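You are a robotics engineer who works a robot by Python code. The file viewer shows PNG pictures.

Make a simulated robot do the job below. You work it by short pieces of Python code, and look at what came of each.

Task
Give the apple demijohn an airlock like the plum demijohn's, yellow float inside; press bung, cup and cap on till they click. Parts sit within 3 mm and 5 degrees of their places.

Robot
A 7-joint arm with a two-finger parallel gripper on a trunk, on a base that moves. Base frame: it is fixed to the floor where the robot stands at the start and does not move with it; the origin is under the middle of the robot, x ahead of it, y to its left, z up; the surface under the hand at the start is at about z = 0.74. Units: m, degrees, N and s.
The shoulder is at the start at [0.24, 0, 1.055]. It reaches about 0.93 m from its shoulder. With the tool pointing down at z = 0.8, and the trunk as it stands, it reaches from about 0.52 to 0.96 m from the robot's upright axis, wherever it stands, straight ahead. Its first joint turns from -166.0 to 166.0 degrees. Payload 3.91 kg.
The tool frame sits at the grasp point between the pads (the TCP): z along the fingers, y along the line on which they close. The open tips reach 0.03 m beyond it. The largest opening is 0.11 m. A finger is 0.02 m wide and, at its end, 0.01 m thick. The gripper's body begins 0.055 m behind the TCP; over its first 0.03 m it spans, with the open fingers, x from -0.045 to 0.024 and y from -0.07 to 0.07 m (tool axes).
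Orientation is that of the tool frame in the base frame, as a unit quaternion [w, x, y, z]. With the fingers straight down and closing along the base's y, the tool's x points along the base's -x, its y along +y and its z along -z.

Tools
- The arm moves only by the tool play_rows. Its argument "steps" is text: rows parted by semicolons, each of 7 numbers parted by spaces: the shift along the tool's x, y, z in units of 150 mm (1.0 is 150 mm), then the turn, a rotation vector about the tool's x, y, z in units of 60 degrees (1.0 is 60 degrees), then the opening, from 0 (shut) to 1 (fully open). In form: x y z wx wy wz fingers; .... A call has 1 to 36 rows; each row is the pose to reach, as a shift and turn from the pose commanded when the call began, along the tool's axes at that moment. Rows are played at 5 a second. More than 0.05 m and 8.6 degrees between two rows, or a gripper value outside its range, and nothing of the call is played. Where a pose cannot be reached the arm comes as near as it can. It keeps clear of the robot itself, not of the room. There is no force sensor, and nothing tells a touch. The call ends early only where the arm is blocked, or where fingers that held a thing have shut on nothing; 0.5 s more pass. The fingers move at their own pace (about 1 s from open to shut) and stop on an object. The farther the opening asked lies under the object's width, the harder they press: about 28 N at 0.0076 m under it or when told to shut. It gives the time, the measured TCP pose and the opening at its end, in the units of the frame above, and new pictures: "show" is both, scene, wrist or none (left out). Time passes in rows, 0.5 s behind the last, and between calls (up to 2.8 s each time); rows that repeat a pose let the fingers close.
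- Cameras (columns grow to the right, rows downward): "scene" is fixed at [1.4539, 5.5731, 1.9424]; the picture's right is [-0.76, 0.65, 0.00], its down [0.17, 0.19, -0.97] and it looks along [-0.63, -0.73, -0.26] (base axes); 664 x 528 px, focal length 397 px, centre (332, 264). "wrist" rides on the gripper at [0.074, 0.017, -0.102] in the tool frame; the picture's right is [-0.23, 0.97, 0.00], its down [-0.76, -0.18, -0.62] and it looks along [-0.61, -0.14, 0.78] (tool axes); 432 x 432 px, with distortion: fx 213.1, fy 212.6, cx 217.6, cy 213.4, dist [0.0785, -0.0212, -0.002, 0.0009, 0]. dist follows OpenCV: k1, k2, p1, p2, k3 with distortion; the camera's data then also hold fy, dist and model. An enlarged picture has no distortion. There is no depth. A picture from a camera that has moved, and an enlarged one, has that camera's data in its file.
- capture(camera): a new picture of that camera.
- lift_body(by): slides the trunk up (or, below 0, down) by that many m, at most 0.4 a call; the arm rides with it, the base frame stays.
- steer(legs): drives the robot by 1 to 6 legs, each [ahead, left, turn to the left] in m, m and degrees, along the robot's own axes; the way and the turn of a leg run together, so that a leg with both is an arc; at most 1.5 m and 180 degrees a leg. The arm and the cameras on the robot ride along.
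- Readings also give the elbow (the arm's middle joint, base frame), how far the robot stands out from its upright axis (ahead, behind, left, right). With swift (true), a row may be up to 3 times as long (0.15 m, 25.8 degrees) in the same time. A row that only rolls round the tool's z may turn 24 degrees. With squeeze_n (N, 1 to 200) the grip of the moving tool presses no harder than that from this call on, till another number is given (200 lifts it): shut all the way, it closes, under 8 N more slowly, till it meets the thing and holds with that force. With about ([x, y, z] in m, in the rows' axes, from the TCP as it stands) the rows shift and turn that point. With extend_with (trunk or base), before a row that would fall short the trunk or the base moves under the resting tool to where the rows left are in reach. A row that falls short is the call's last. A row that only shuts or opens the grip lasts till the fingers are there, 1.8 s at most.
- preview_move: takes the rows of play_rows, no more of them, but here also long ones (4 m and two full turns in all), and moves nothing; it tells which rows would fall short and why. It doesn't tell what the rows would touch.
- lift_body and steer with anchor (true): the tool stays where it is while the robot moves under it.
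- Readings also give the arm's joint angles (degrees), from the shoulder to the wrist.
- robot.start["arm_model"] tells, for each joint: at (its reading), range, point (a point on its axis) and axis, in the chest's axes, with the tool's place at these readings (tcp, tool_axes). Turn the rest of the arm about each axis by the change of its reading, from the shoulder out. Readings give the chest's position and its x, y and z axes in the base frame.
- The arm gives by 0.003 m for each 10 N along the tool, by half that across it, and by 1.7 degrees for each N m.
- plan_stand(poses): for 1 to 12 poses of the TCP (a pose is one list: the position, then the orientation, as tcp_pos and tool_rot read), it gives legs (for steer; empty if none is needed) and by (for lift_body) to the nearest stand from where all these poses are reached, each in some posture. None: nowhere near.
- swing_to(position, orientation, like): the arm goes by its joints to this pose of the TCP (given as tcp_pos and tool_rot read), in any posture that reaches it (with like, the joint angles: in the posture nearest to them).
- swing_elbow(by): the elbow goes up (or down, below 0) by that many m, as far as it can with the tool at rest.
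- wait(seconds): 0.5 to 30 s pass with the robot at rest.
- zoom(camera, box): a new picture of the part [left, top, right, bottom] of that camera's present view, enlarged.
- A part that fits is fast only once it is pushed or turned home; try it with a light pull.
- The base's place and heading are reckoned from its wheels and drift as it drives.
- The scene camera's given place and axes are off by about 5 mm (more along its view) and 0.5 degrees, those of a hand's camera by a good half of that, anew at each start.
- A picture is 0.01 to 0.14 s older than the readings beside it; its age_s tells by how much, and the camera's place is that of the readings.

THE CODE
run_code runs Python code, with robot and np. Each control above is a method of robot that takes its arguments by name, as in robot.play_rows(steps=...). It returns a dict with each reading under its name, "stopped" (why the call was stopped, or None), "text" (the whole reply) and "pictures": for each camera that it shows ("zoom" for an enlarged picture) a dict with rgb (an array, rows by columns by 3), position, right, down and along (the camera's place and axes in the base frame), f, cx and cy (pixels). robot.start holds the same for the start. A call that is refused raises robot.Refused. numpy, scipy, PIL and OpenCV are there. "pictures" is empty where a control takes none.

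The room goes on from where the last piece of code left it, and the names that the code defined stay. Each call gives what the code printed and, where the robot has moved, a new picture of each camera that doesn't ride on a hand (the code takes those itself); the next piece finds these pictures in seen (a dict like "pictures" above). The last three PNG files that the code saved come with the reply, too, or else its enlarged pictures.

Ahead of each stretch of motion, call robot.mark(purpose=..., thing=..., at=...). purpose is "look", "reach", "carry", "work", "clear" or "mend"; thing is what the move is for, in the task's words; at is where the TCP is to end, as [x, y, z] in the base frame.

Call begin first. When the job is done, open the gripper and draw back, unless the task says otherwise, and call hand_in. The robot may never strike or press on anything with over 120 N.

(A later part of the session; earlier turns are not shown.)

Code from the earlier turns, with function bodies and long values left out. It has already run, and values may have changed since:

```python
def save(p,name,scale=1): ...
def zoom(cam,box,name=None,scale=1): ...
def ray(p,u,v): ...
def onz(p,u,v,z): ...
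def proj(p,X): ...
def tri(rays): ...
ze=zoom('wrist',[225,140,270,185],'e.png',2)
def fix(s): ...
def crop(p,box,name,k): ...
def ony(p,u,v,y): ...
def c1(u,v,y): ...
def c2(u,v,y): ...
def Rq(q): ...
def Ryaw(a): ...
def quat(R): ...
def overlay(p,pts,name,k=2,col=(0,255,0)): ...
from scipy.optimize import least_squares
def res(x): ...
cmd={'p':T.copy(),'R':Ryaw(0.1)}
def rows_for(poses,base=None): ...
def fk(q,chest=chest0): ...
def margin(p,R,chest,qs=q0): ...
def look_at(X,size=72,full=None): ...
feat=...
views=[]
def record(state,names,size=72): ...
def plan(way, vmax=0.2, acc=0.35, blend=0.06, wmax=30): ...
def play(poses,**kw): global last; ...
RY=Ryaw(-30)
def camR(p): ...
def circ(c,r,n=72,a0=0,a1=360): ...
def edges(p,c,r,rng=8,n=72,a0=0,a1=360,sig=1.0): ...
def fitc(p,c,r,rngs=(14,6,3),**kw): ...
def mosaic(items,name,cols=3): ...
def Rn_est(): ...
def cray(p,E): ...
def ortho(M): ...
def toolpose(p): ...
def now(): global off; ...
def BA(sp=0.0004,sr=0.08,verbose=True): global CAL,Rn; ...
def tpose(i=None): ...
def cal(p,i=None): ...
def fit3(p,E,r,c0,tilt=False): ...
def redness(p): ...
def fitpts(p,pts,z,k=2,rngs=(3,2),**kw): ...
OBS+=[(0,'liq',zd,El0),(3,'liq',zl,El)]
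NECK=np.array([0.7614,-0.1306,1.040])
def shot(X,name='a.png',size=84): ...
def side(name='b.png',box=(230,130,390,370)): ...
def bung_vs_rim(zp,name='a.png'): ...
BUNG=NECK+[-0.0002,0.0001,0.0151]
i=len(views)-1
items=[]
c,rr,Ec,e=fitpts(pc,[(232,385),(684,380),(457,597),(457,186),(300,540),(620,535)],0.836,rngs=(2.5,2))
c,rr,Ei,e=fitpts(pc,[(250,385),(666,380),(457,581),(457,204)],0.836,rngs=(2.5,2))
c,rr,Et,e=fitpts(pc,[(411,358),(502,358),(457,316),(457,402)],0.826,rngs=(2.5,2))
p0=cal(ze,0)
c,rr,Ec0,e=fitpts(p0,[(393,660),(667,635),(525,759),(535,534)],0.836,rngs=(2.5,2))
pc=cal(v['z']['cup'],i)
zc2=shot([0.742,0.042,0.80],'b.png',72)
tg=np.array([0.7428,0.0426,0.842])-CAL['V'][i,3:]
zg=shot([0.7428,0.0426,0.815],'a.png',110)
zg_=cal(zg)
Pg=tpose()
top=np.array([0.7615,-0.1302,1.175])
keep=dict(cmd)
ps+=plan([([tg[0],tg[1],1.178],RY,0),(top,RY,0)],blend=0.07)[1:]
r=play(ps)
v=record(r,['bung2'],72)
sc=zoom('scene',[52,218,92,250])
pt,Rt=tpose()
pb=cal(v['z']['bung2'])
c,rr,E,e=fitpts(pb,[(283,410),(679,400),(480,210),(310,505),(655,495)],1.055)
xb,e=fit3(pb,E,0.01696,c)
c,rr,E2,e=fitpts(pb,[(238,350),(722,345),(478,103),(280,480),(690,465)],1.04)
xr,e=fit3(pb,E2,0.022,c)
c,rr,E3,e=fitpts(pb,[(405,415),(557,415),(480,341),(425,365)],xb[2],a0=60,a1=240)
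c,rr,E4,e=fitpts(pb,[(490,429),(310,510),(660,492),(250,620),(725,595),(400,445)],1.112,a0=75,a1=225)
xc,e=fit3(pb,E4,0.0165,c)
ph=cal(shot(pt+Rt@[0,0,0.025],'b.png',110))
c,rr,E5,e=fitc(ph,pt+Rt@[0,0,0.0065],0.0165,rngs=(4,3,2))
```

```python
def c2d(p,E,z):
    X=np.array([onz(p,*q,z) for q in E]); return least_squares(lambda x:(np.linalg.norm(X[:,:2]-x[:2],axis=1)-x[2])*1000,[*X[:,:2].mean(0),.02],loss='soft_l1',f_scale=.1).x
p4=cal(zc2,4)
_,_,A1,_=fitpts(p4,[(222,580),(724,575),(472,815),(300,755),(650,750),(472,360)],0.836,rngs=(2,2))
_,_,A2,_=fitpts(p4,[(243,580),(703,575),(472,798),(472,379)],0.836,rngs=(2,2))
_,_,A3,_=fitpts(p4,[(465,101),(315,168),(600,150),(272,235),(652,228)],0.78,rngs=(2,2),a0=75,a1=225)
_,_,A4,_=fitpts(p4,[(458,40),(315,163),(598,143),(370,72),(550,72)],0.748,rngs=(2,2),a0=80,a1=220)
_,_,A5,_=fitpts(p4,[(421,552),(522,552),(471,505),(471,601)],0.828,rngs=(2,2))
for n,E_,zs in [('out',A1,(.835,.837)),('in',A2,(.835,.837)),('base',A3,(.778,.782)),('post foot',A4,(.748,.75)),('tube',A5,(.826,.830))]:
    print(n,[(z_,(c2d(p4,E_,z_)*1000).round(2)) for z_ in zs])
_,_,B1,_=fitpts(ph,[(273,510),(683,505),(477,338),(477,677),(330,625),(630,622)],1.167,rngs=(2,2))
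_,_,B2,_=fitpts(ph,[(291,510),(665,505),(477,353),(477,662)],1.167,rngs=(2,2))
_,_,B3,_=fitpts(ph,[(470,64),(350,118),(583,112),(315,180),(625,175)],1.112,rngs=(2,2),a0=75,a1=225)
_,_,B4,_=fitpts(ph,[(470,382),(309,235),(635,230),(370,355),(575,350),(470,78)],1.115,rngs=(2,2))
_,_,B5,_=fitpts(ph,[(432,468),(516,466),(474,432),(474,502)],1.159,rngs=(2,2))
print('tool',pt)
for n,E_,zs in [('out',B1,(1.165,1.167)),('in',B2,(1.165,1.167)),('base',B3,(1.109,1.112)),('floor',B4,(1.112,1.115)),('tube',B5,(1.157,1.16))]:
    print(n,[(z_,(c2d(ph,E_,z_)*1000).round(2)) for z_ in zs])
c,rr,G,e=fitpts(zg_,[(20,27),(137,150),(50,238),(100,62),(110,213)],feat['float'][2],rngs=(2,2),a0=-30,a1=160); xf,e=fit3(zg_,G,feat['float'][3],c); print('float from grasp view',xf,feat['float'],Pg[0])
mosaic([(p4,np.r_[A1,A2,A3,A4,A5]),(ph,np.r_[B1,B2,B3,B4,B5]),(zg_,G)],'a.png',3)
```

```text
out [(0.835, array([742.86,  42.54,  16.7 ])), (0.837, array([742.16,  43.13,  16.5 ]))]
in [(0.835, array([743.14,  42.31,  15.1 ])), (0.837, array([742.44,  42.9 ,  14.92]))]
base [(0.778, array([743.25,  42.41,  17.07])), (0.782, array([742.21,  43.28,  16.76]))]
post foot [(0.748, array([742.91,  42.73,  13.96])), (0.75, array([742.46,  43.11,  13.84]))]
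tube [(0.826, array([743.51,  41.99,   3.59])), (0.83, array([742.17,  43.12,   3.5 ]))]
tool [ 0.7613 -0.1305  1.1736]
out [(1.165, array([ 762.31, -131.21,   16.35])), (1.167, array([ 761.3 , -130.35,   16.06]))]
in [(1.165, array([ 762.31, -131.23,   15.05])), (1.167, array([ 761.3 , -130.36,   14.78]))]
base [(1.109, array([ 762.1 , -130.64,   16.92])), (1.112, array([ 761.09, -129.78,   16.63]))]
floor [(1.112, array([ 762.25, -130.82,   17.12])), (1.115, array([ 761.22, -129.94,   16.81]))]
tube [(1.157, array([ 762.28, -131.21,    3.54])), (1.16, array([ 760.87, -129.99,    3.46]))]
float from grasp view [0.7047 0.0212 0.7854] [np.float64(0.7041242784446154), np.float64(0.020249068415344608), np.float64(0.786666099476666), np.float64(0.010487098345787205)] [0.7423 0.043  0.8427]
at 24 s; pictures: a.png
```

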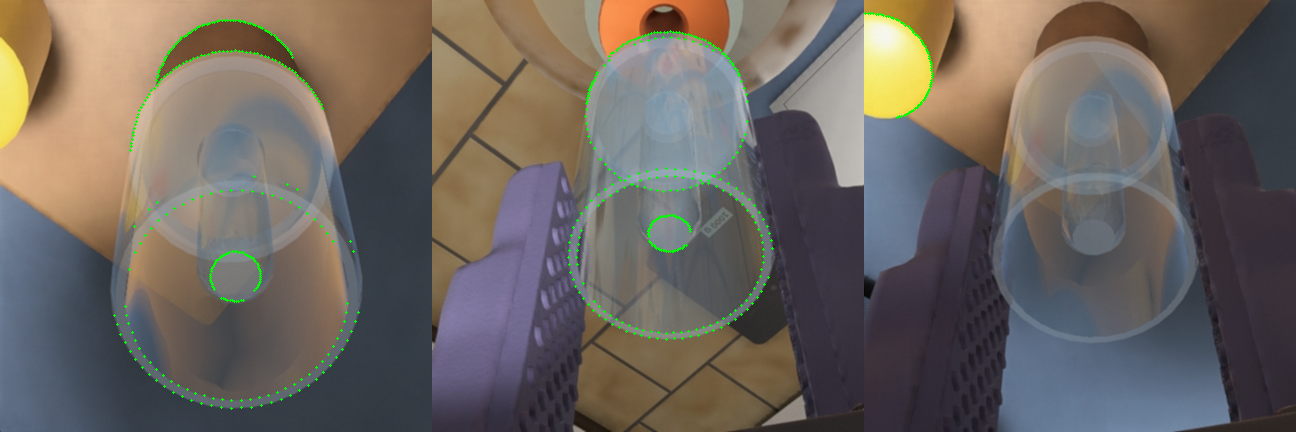

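```python
seatc=np.array([0.7617,-0.1306,1.1214])
robot.mark(purpose='work',thing='cup',at=list(seatc))
r=play([(seatc+[0,0,d],RY,0) for d in (0.049,0.039,0.031,0.025,0.019,0.012,0.006,0.002,-0.002,-0.006,-0.009)])
def cup_vs_rim(name,name2=None):
    pt,Rt=tpose(); p=cal(shot(NECK+[0,0,0.035],name2,120))
    c,rr,E,e=fitc(p,pt+Rt@hc,0.015,rngs=(2.5,2)); xc,e1=fit3(p,E,0.015,c)
    best=None
    for dz in np.arange(0.066,0.082,0.002):
        try:
            c,rr,E2,e=fitc(p,xc-[0,0,dz],0.022,rngs=(3,2,2),a0=80,a1=220); xr,e2=fit3(p,E2,0.022,c)
            sc_=np.linalg.norm((xr-xc)[:2])*100+e2
            if best is None or sc_<best[3]: best=(xr,e2,E2,sc_)
        except Exception as ex: pass
    xr,e2,E2,_=best
    print('cup rim in tool',Rt.T@(xc-pt)*1000,e1,'neck in tool',Rt.T@(xr-pt)*1000,e2,'cup-neck',(xc-xr)*1000); mosaic([(p,np.r_[E,E2])],name,1); return p
hc=Rt.T@(np.array([0.7621,-0.13105,1.1654])-pt); print(hc)
pk=cup_vs_rim('a.png','b.png')
sc=zoom('scene',[52,218,92,250]); crop(sc,(220,150,390,350),'c.png',5)
```

```text
rows 11 stopped None t 26.1 tcp [0.7606, -0.1315, 1.1181] meas-cmd mm [-1.1 -0.9  5.7] rot err [ 0.05 -0.25 -0.02] w 0.0324 q [-32.4, 107.2, 81.3, 88.4, 73.0, 98.7, 151.3] elbow [0.5491, 0.1553, 1.2573] chest [0.1385, -0.0001, 1.1457]
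[-0.001  -0.0001  0.0082]
cup rim in tool [-1.0222 -0.1016  8.2836] 0.04317121698774329 neck in tool [-0.5815  0.2653 78.9243] 0.05710110629483435 cup-neck [ 0.0599 -0.6005 70.6404]
at 26 s; pictures: scene, b.png, a.png, c.png
```

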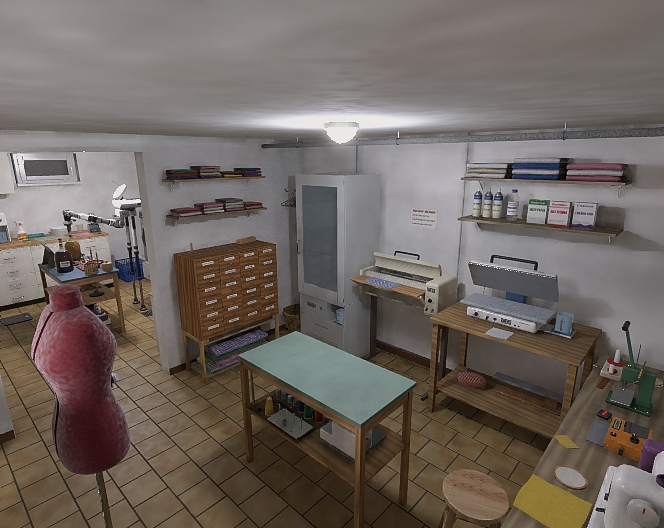

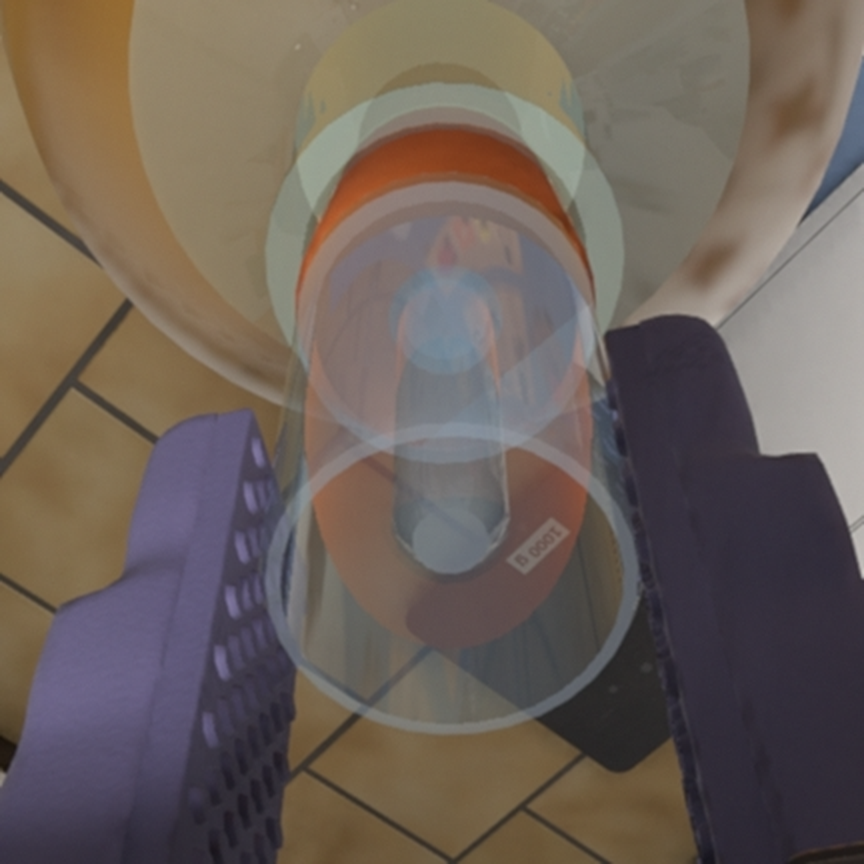

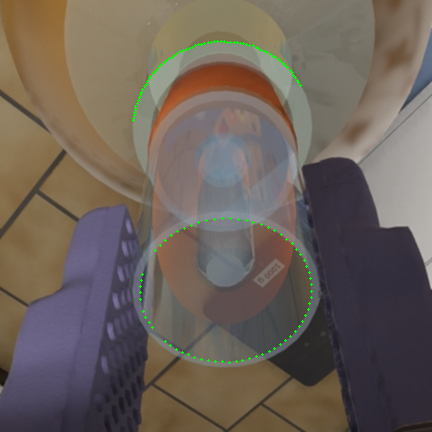

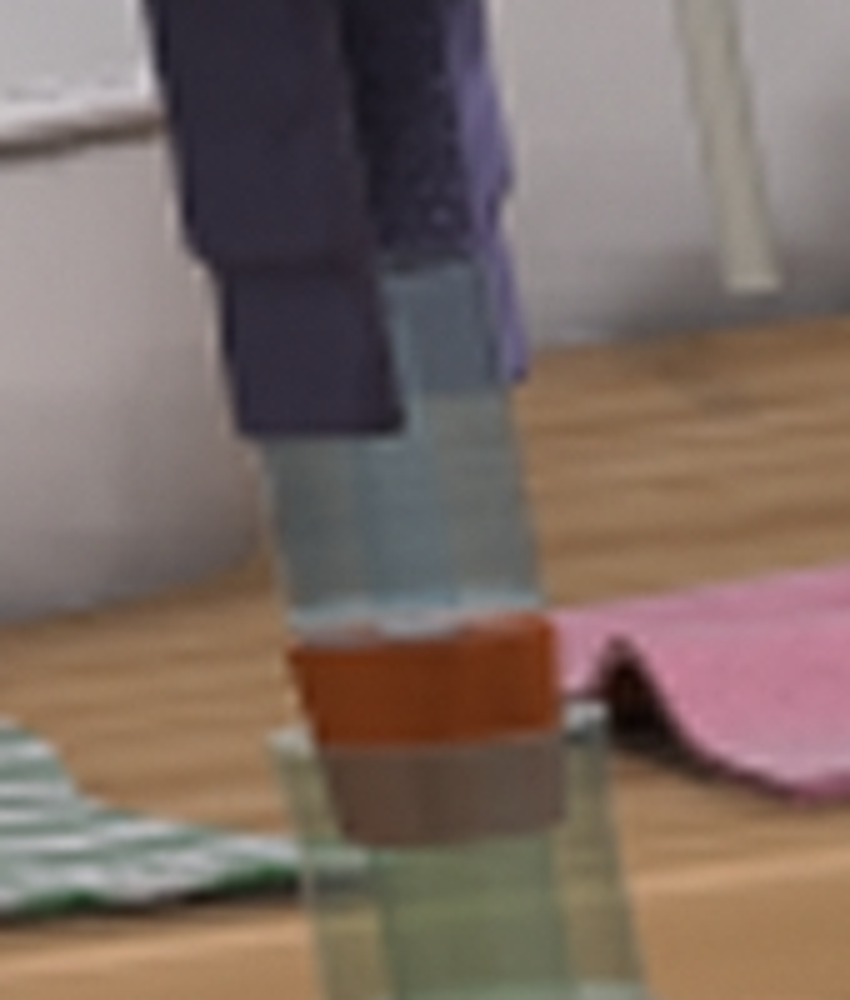

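```python
neut=seatc+[0,0,-0.001]
robot.mark(purpose='work',thing='cup',at=list(neut+[0,0,0.0024]))
r=play([(neut+[0,0,d],RY,0) for d in (-0.004,0.0,0.0024)])
pk2=cup_vs_rim('a.png','b.png'); print(toolpose(look_at(NECK))[0])
```

```text
rows 3 stopped None t 26.9 tcp [0.7611, -0.1317, 1.1181] meas-cmd mm [-0.6 -1.1 -4.7] rot err [ 0.17  0.19 -0.02] w 0.0324 q [-32.4, 107.3, 81.2, 88.2, 72.7, 99.1, 151.4] elbow [0.5491, 0.1553, 1.2573] chest [0.1407, -0.0007, 1.1446]
cup rim in tool [-0.9978 -0.1189  8.2534] 0.04166739355354352 neck in tool [-0.6501  0.2105 79.4599] 0.05135554288755445 cup-neck [-0.003  -0.5221 71.2062]
[ 0.7622 -0.1322  1.1195]
at 27 s; pictures: scene, b.png, a.png
```

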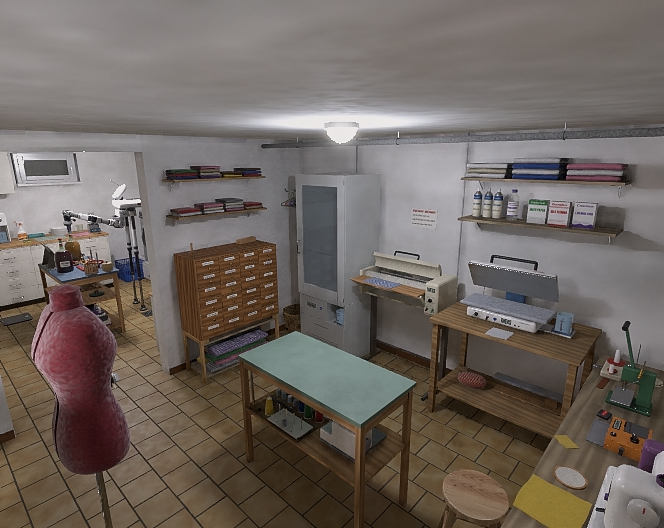

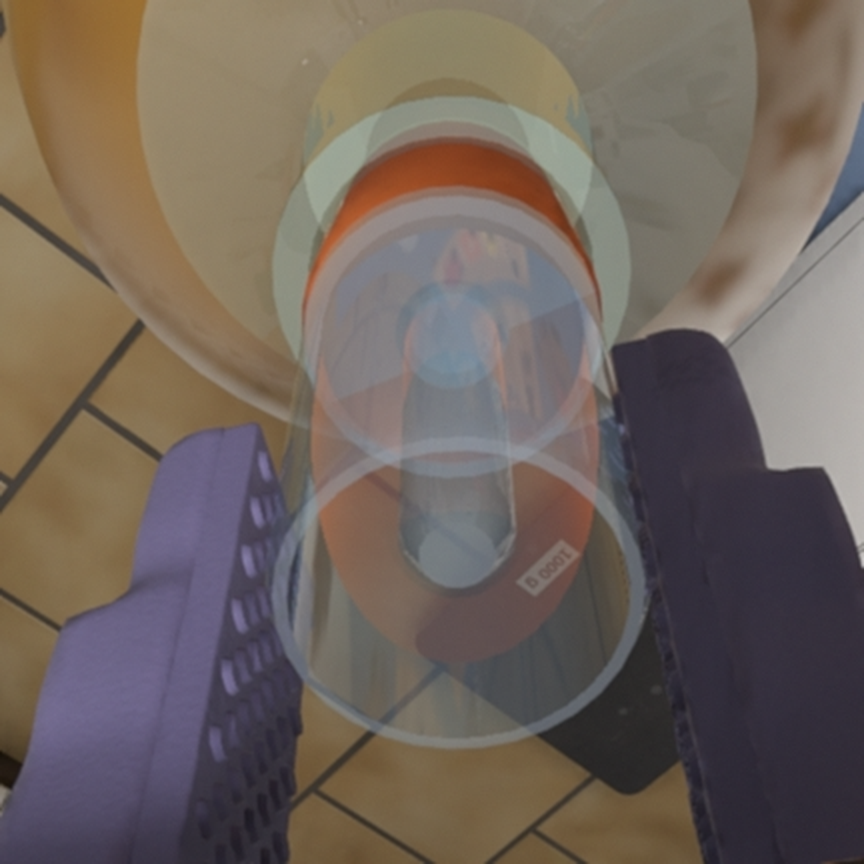

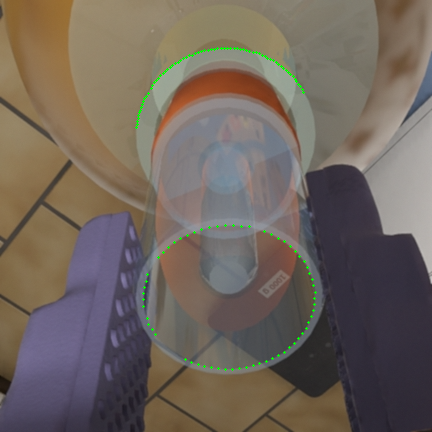

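```python
robot.mark(purpose='clear',thing='cup',at=list(neut))
r=play([(neut,RY,0.0),(neut,RY,0.05)])
F=np.array(feat['float'][:3]); tg=F+[0,0,0.0225]-CAL['O'][3:]
robot.mark(purpose='reach',thing='yellow float',at=list(F+[0,0,0.0225]))
r=play(plan([(neut+[0,0,0.052],RY,0.05),([0.695,0.03,1.15],RY,0.044),(tg+[0,0,0.1],RY,0.038),(tg,RY,0.036)],blend=[0.022,0.08,0.05],acc=0.3))
v=record(r,['float','grey'],80); save(v['full'],'a.png',2); save(v['z']['float'],'b.png',2)
pt,Rt=tpose(); pf=cal(v['z']['float'])
c,rr,E,e=fitc(pf,F,0.0105,rngs=(18,10,5,3)); xf,e=fit3(pf,E,feat['float'][3],c); print(xf,e,'in tool',Rt.T@(xf-pt)*1000)
s4=zoom('scene',[62,230,112,272],'c.png',1.5)
```

```text
rows 2 stopped None t 27.8 tcp [0.7606, -0.1308, 1.1197] meas-cmd mm [-1.1 -0.2 -0.7] rot err [ 0.17  0.19 -0.02] w 0.0504 q [-32.3, 107.3, 81.1, 88.0, 72.7, 99.2, 151.5] elbow [0.5491, 0.1543, 1.2578] chest [0.1403, -0.0006, 1.1451]
rows 17 stopped None t 31.7 tcp [0.7029, 0.0201, 0.8102] meas-cmd mm [-1.4 -0.4 -0.3] rot err [-0.25 -0.05 -0.02] w 0.0355 q [-57.1, 82.4, 103.9, 107.7, 101.6, 79.1, 157.4] elbow [0.4631, 0.2777, 1.0891] chest [0.1403, -0.0006, 1.1449]
[0.7043 0.0206 0.7848] 0.05281041348330537 in tool [ 0.0459  0.3753 24.3965]
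at 32 s; pictures: scene, a.png, b.png, c.png
```

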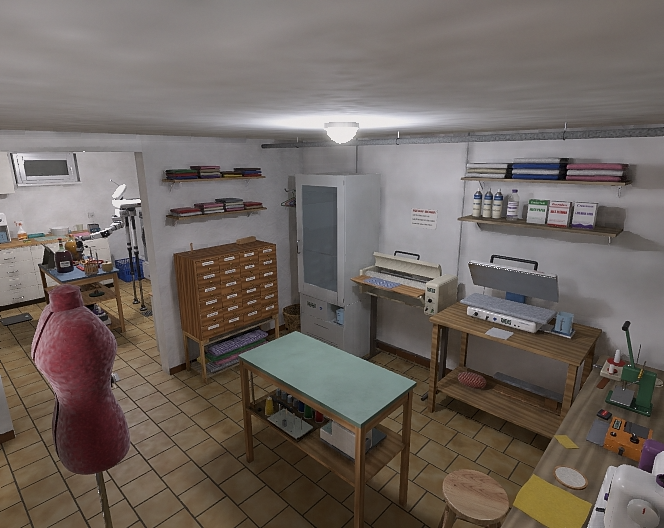

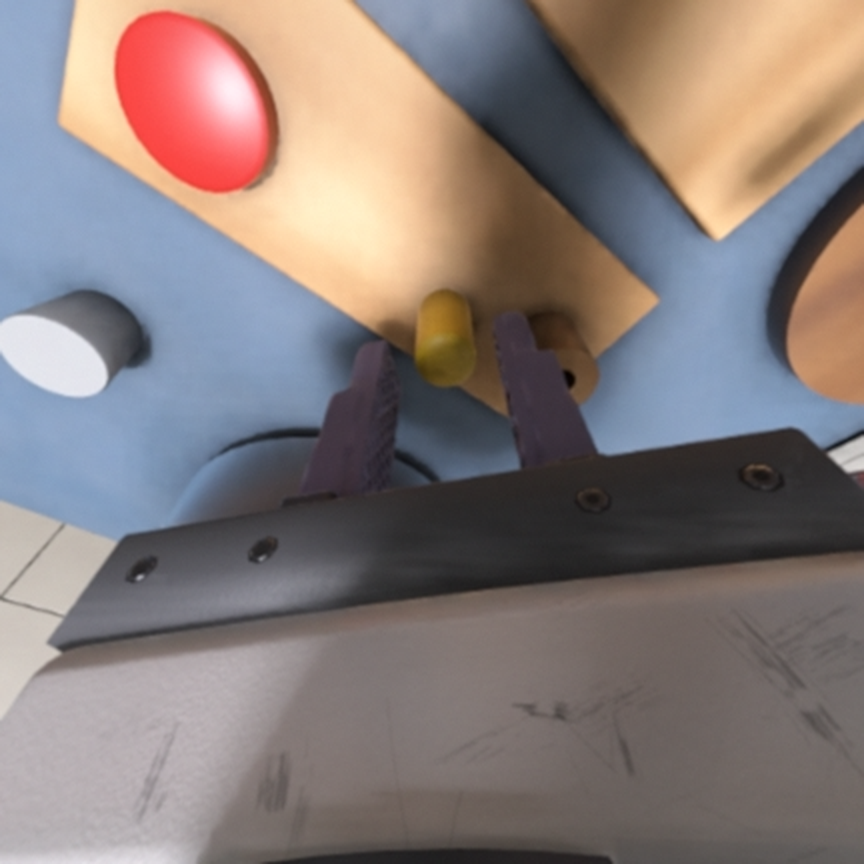

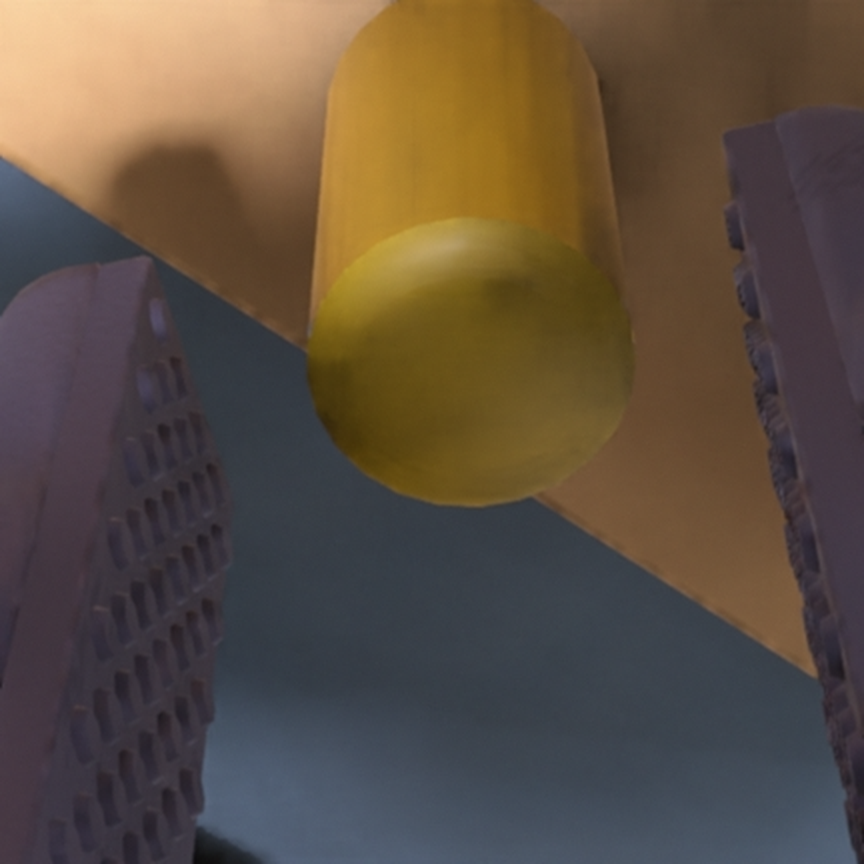

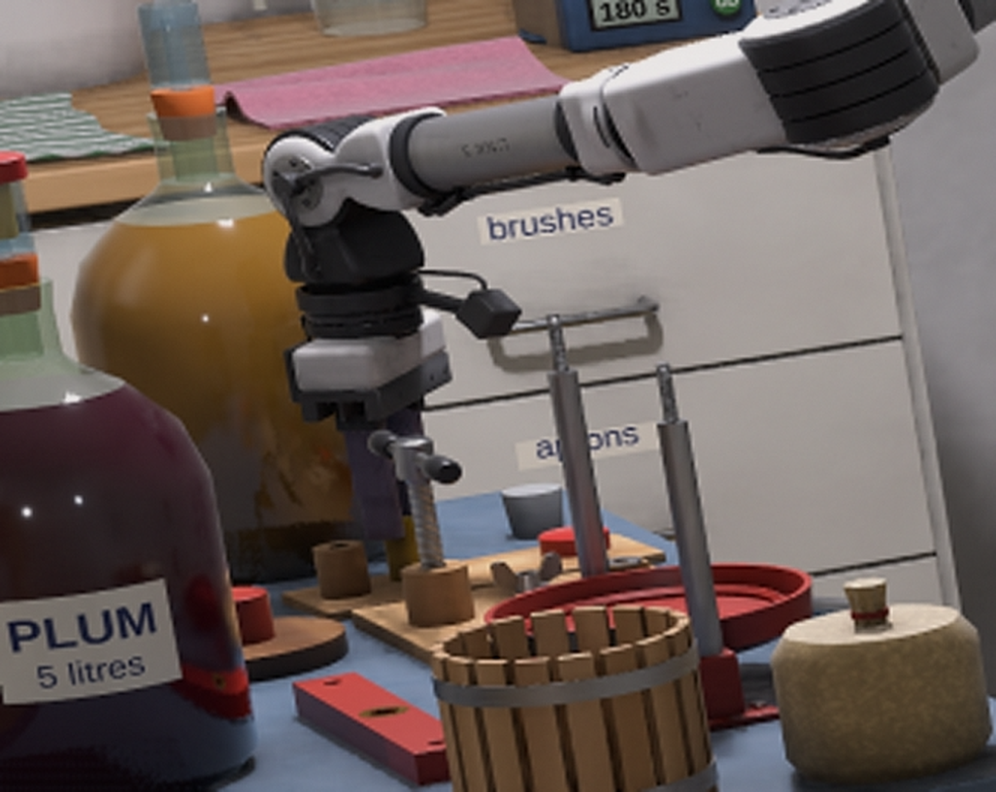

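```python
tg=cmd['p']+[0.0001,0.0003,-0.002]
r=play([(tg,RY,0.032),(tg,RY,0.0)],squeeze_n=14)
assert r['stopped'] is None and 0.017<r['width']<0.023
robot.mark(purpose='carry',thing='yellow float',at=[0.7614,-0.1306,1.143])
r=play(plan([([tg[0],tg[1],1.195],RY,0),([0.762,-0.1308,1.19],RY,0)],blend=0.08,acc=0.3))
feat['cup2']=[0.7614,-0.1308,1.111,0.015]
v=record(r,['cup2'],72); save(v['z']['cup2'],'a.png',2)
pt,Rt=tpose(); ph=cal(shot(pt+Rt@[0,0,0.04],'b.png',72))
c,rr,E,e=fitc(ph,pt+Rt@[0,0,0.0225],0.0105,rngs=(14,8,5,3)); xf,e=fit3(ph,E,feat['float'][3],c); print(xf,e,'in tool',Rt.T@(xf-pt)*1000)
sc=zoom('scene',[52,218,92,250]); crop(sc,(220,70,390,320),'c.png',4)
```

```text
rows 2 stopped None t 33.1 tcp [0.702, 0.0209, 0.8086] meas-cmd mm [-2.4  0.1  0.1] rot err [-0.25 -0.05 -0.02] w 0.0199 q [-57.1, 82.2, 104.2, 107.6, 101.8, 78.8, 157.4] elbow [0.463, 0.2778, 1.0859] chest [0.1403, -0.0006, 1.1449]
rows 17 stopped None t 36.9 tcp [0.7594, -0.1306, 1.1877] meas-cmd mm [-2.6  0.2 -2.3] rot err [-0.14 -0.08 -0.02] w 0.0199 q [-30.7, 111.1, 76.8, 82.5, 70.0, 104.8, 153.1] elbow [0.5441, 0.139, 1.2883] chest [0.1398, -0.0006, 1.1523]
[ 0.7617 -0.131   1.167 ] 0.03883276215073239 in tool [ 0.1194 -0.0096 21.5898]
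at 37 s; pictures: scene, a.png, b.png, c.png
```

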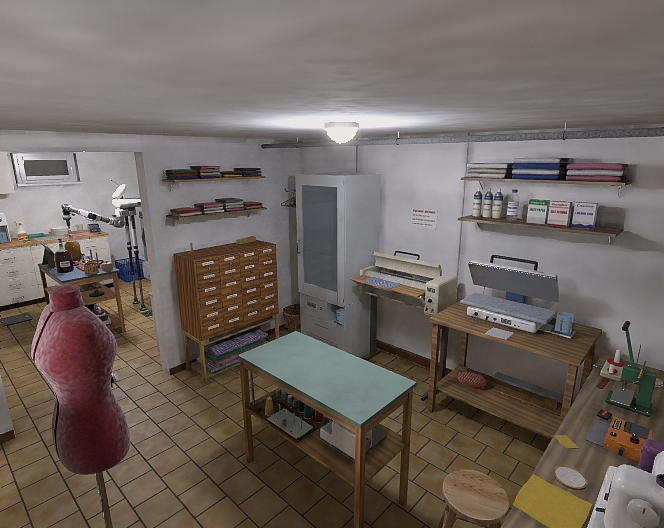

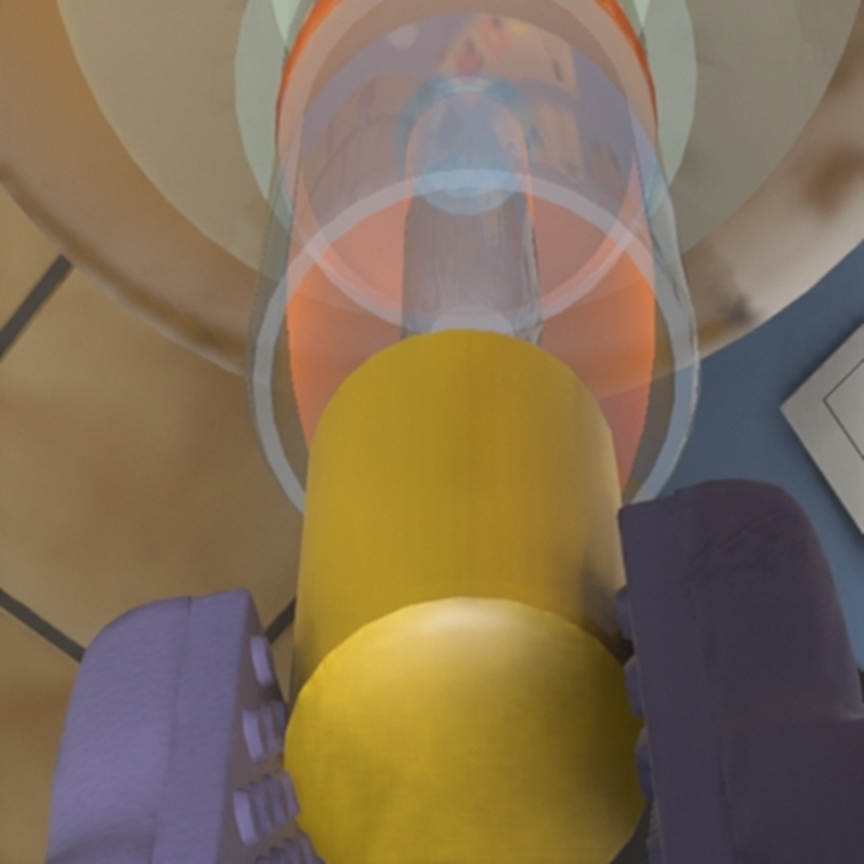

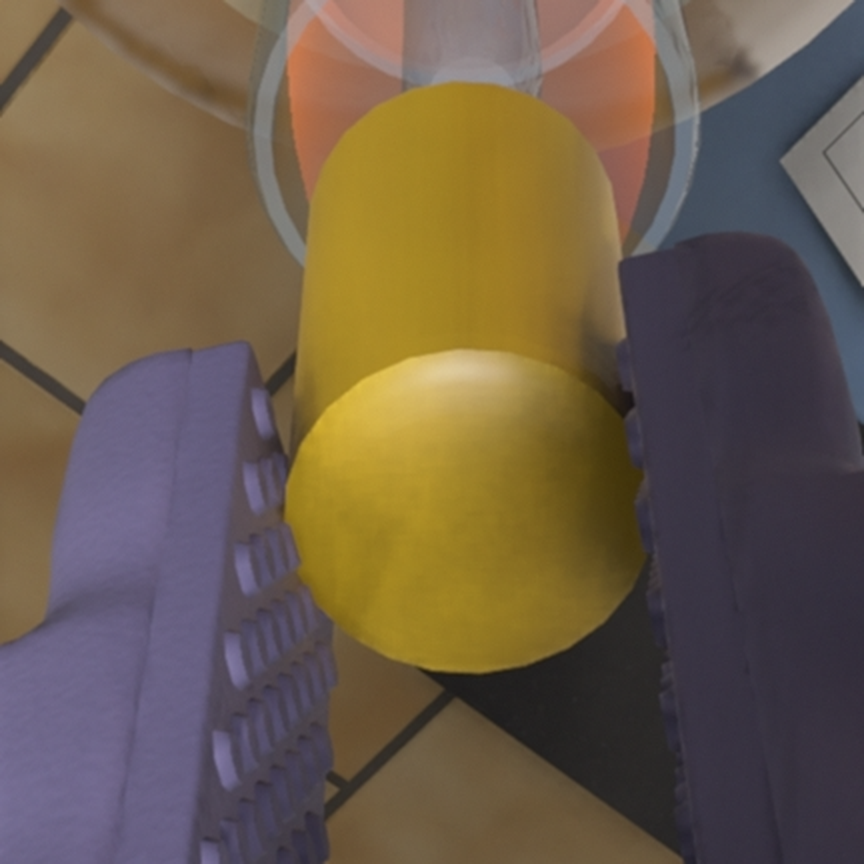

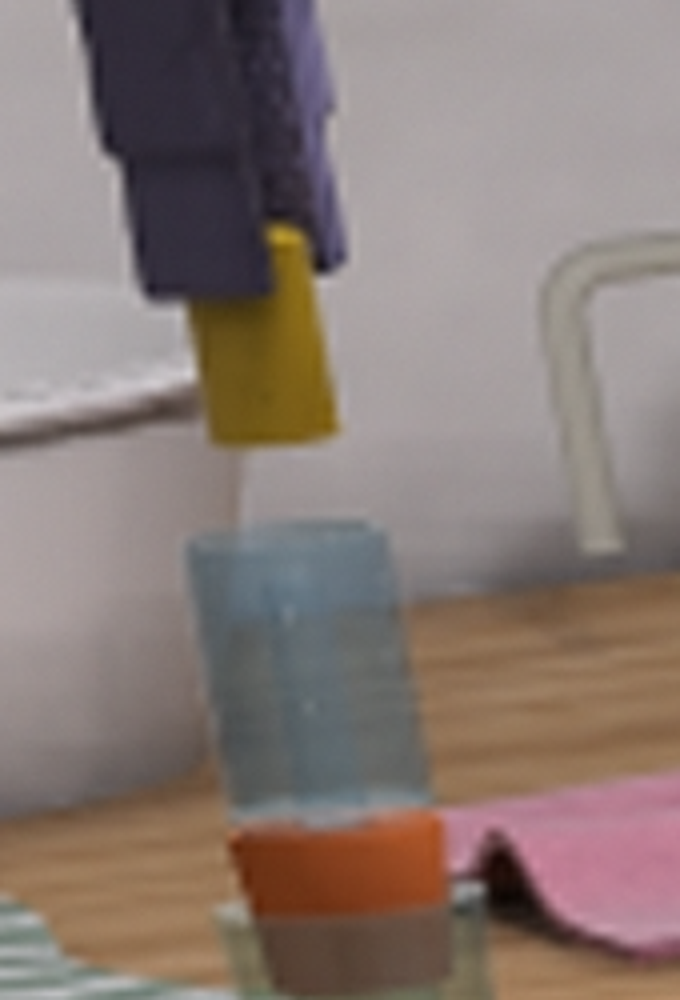

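```python
pb=cal(v['z']['cup2'])
c,rr,E,e=fitpts(pb,[(272,375),(677,370),(472,187),(300,480),(650,475),(330,245)],1.111,rngs=(2,2)); xc,e=fit3(pb,E,0.015,c); print('cup',xc*1000,e,Rt.T@(xc-pt)*1000)
c,rr,E2,e=fitpts(pb,[(468,329),(318,428),(610,425),(370,362),(565,364)],1.129,rngs=(2,2),a0=80,a1=220); xb,e=fit3(pb,E2,0.01049,c); print('float bottom',c*1000,rr,xb*1000,e,Rt.T@(xb-pt)*1000)
pn=cal(shot(NECK,None,72)); c,rr,E3,e=fitc(pn,xc-[0,0,0.071],0.022,rngs=(5,3,2),a0=50,a1=250); xn,e=fit3(pn,E3,0.022,c); print('neck',xn*1000,e)
mosaic([(pb,np.r_[E,E2]),(pn,E3)],'a.png',2)
```

```text
cup [ 763.6283 -131.1782 1110.0319] 0.04244372202643706 [-1.5286  0.6968 78.607 ]
float bottom [ 761.7598 -130.9005 1129.    ] 0.010528552407401606 [ 761.5991 -130.7597 1129.4483] 0.03229999695107109 [ 0.4143  0.0808 59.187 ]
neck [ 763.3342 -130.2417 1039.7118] 0.045230107059914496
at 37 s; pictures: a.png
```

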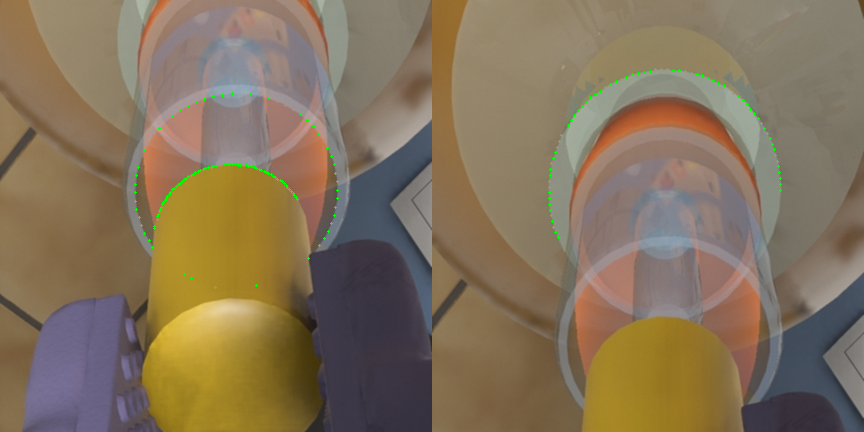

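```python
tg=cmd['p']+[0.0013,0,-0.0462]
r=play([(tg+[0,0,d],RY,0) for d in (0.042,0.033,0.023,0.014,0.007,0.002,0)])
pt,Rt=tpose(); ph=cal(shot(pt+Rt@[0,0,0.045],'a.png',100))
c,rr,E,e=fitc(ph,pt+Rt@[0,0,0.0216],0.0105,rngs=(8,5,3)); xf,e=fit3(ph,E,feat['float'][3],c); print(xf,e,'in tool',Rt.T@(xf-pt)*1000)
sc=zoom('scene',[52,218,92,250]); crop(sc,(220,110,390,330),'c.png',4)
```

```text
rows 7 stopped None t 38.5 tcp [0.7607, -0.13, 1.1421] meas-cmd mm [-2.6  0.8 -1.7] rot err [-0.14 -0.08 -0.02] w 0.0199 q [-31.9, 107.5, 79.2, 86.8, 72.7, 101.1, 151.8] elbow [0.5489, 0.1519, 1.2677] chest [0.1397, -0.0005, 1.1523]
[ 0.763  -0.131   1.1209] 0.046486016801395046 in tool [ 0.112  -0.0155 21.579 ]
at 39 s; pictures: scene, a.png, c.png
```

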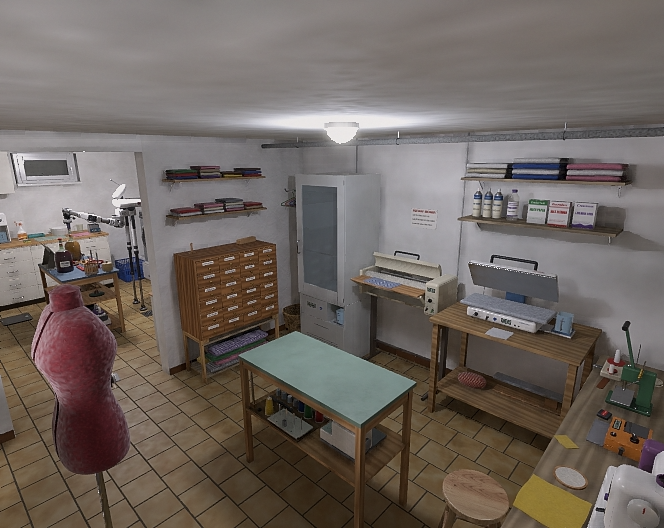

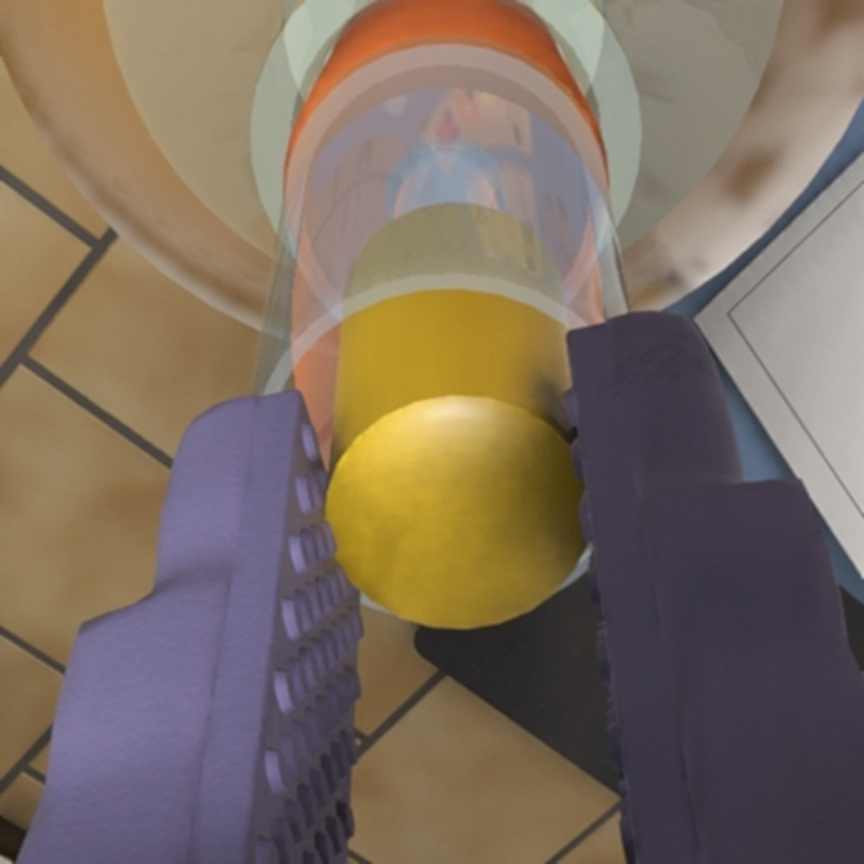

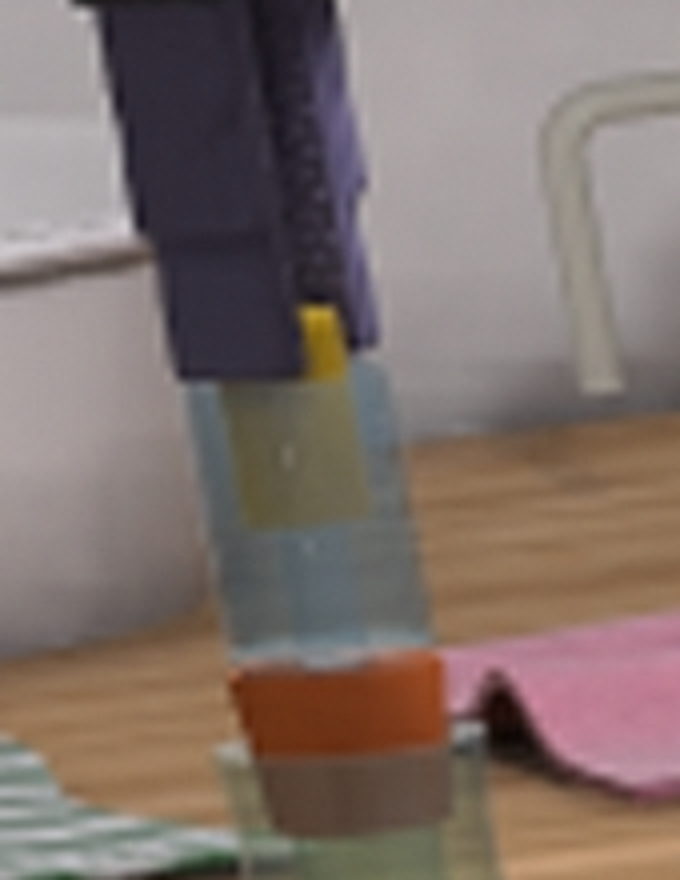

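```python
robot.mark(purpose='clear',thing='yellow float',at=list(tg))
r=play([(tg,RY,0.034)])
pt,Rt=tpose(); ph=cal(shot(pt+Rt@[0,0,0.045],'a.png',100))
sc=zoom('scene',[52,218,92,250]); crop(sc,(80,180,390,480),'c.png',4)
```

```text
rows 1 stopped None t 39.3 tcp [0.7608, -0.1299, 1.142] meas-cmd mm [-2.5  0.9 -1.8] rot err [-0.25 -0.05 -0.02] w 0.0338 q [-32.0, 107.5, 79.2, 86.8, 72.7, 101.1, 151.8] elbow [0.5483, 0.1514, 1.2661] chest [0.1397, -0.0005, 1.1523]
at 39 s; pictures: scene, a.png, c.png
```

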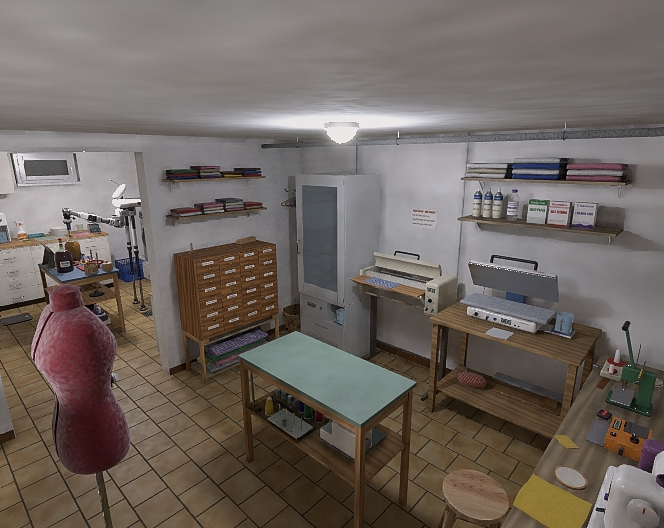

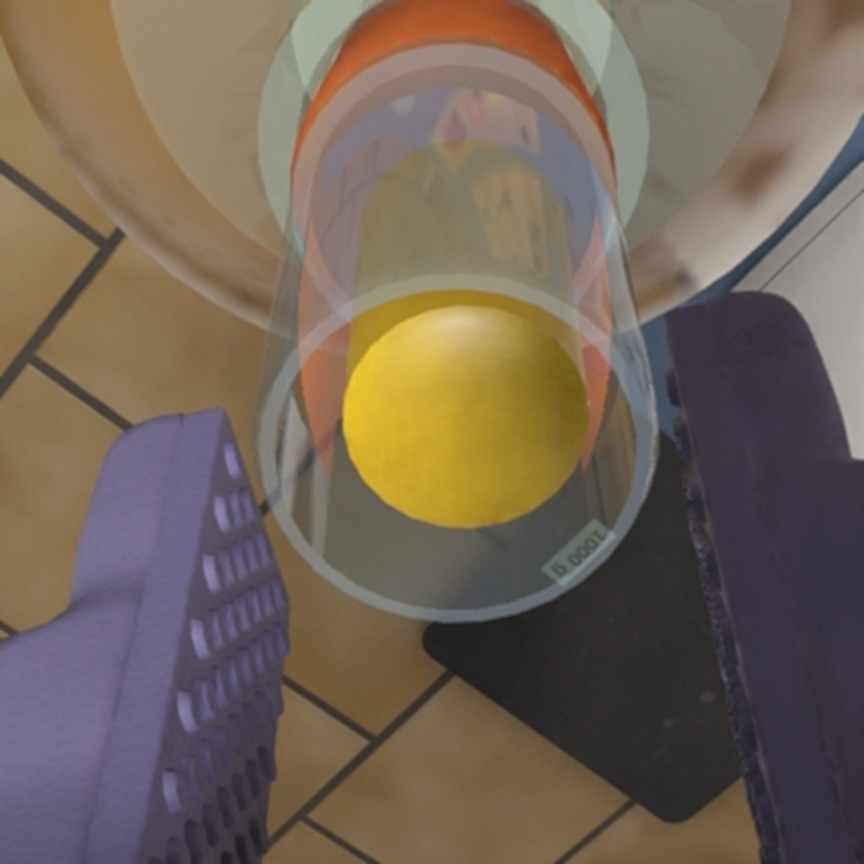

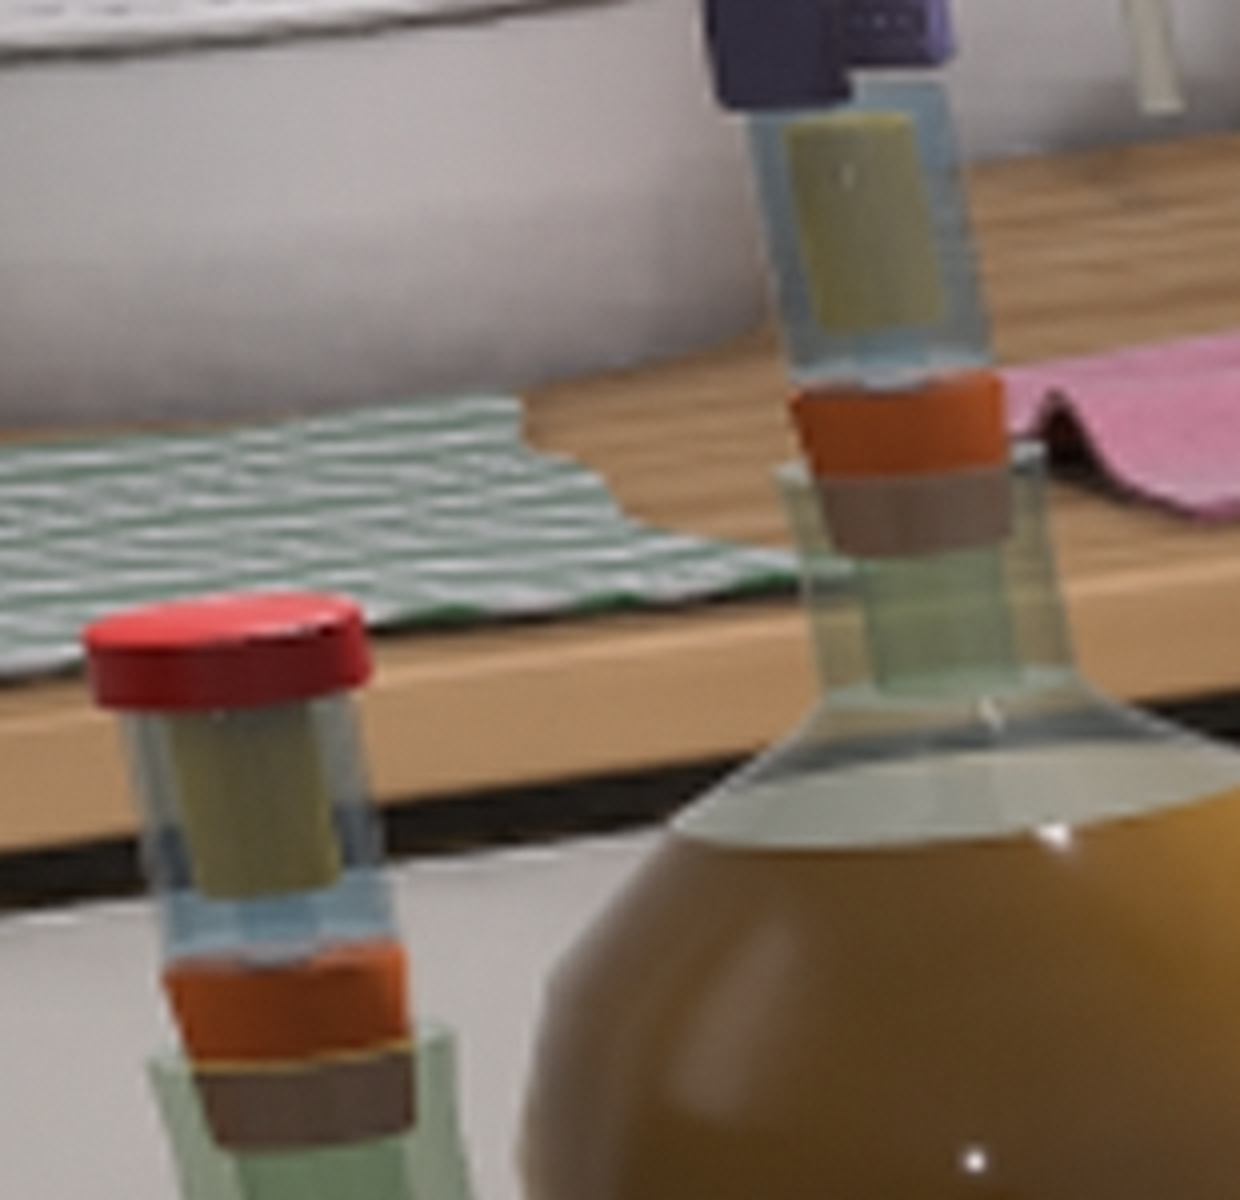

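```python
c,rr,E,e=fitpts(ph,[(343,412),(590,412),(465,305),(467,527)],1.105,rngs=(3,2)); xf,e=fit3(ph,E,0.01049,c); print('float top',xf*1000,e)
c,rr,E2,e=fitpts(ph,[(274,450),(638,440),(460,290),(458,607)],1.111,rngs=(2,2)); xc,e=fit3(ph,E2,0.015,c); print('cup rim',xc*1000,e,'in tool',Rt.T@(xc-pt)*1000)
c,rr,E3,e=fitpts(ph,[(463,139),(368,205),(562,205),(405,160),(525,160)],xf[2]-0.038,rngs=(2,2),a0=80,a1=220); print('float bottom',c*1000,rr)
CUPc=xc.copy()
assert np.linalg.norm((xf-xc)[:2])<0.002
C=np.array(feat['cap'][:3]); tg=C+[0,0,0.0215]-CAL['O'][3:]+[0.001,0,0]
p_=cmd['p'].copy()
robot.mark(purpose='reach',thing='cap',at=list(C+[0,0,0.0215]))
r=play(plan([(p_+[0,0,0.022],RY,0.04),([0.615,0.005,1.12],RY,0.056),(tg+[0,0,0.1],RY,0.058),(tg,RY,0.056)],blend=[0.016,0.1,0.05],acc=0.3),squeeze_n=200)
v=record(r,['cap'],90); save(v['full'],'a.png',2); save(v['z']['cap'],'b.png',2)
pt,Rt=tpose(); pf=cal(v['z']['cap'])
c,rr,E,e=fitc(pf,C,0.0199,rngs=(18,10,5,3)); xf,e=fit3(pf,E,feat['cap'][3],c); print(xf,e,'in tool',Rt.T@(xf-pt)*1000); mosaic([(pf,E)],'c.png',1)
```

```text
float top [ 763.2611 -131.0654 1104.4737] 0.03984119049992749
cup rim [ 763.1734 -132.247  1109.7473] 0.046528180245836326 in tool [-0.5991 -1.0248 32.6873]
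float bottom [ 763.171  -130.6812 1066.4737] 0.010444915144097199
rows 17 stopped None t 43.1 tcp [0.609, 0.0138, 0.7828] meas-cmd mm [-0.1  1.7 -0.8] rot err [-0.25 -0.05 -0.02] w 0.056 q [-65.2, 80.0, 112.3, 123.0, 110.8, 77.2, 147.9] elbow [0.414, 0.307, 1.0764] chest [0.1395, -0.0001, 1.1527]
[0.6068 0.0119 0.7613] 0.04698281807780806 in tool [ 1.8921 -1.0234 20.8505]
at 43 s; pictures: scene, a.png, b.png, c.png
```

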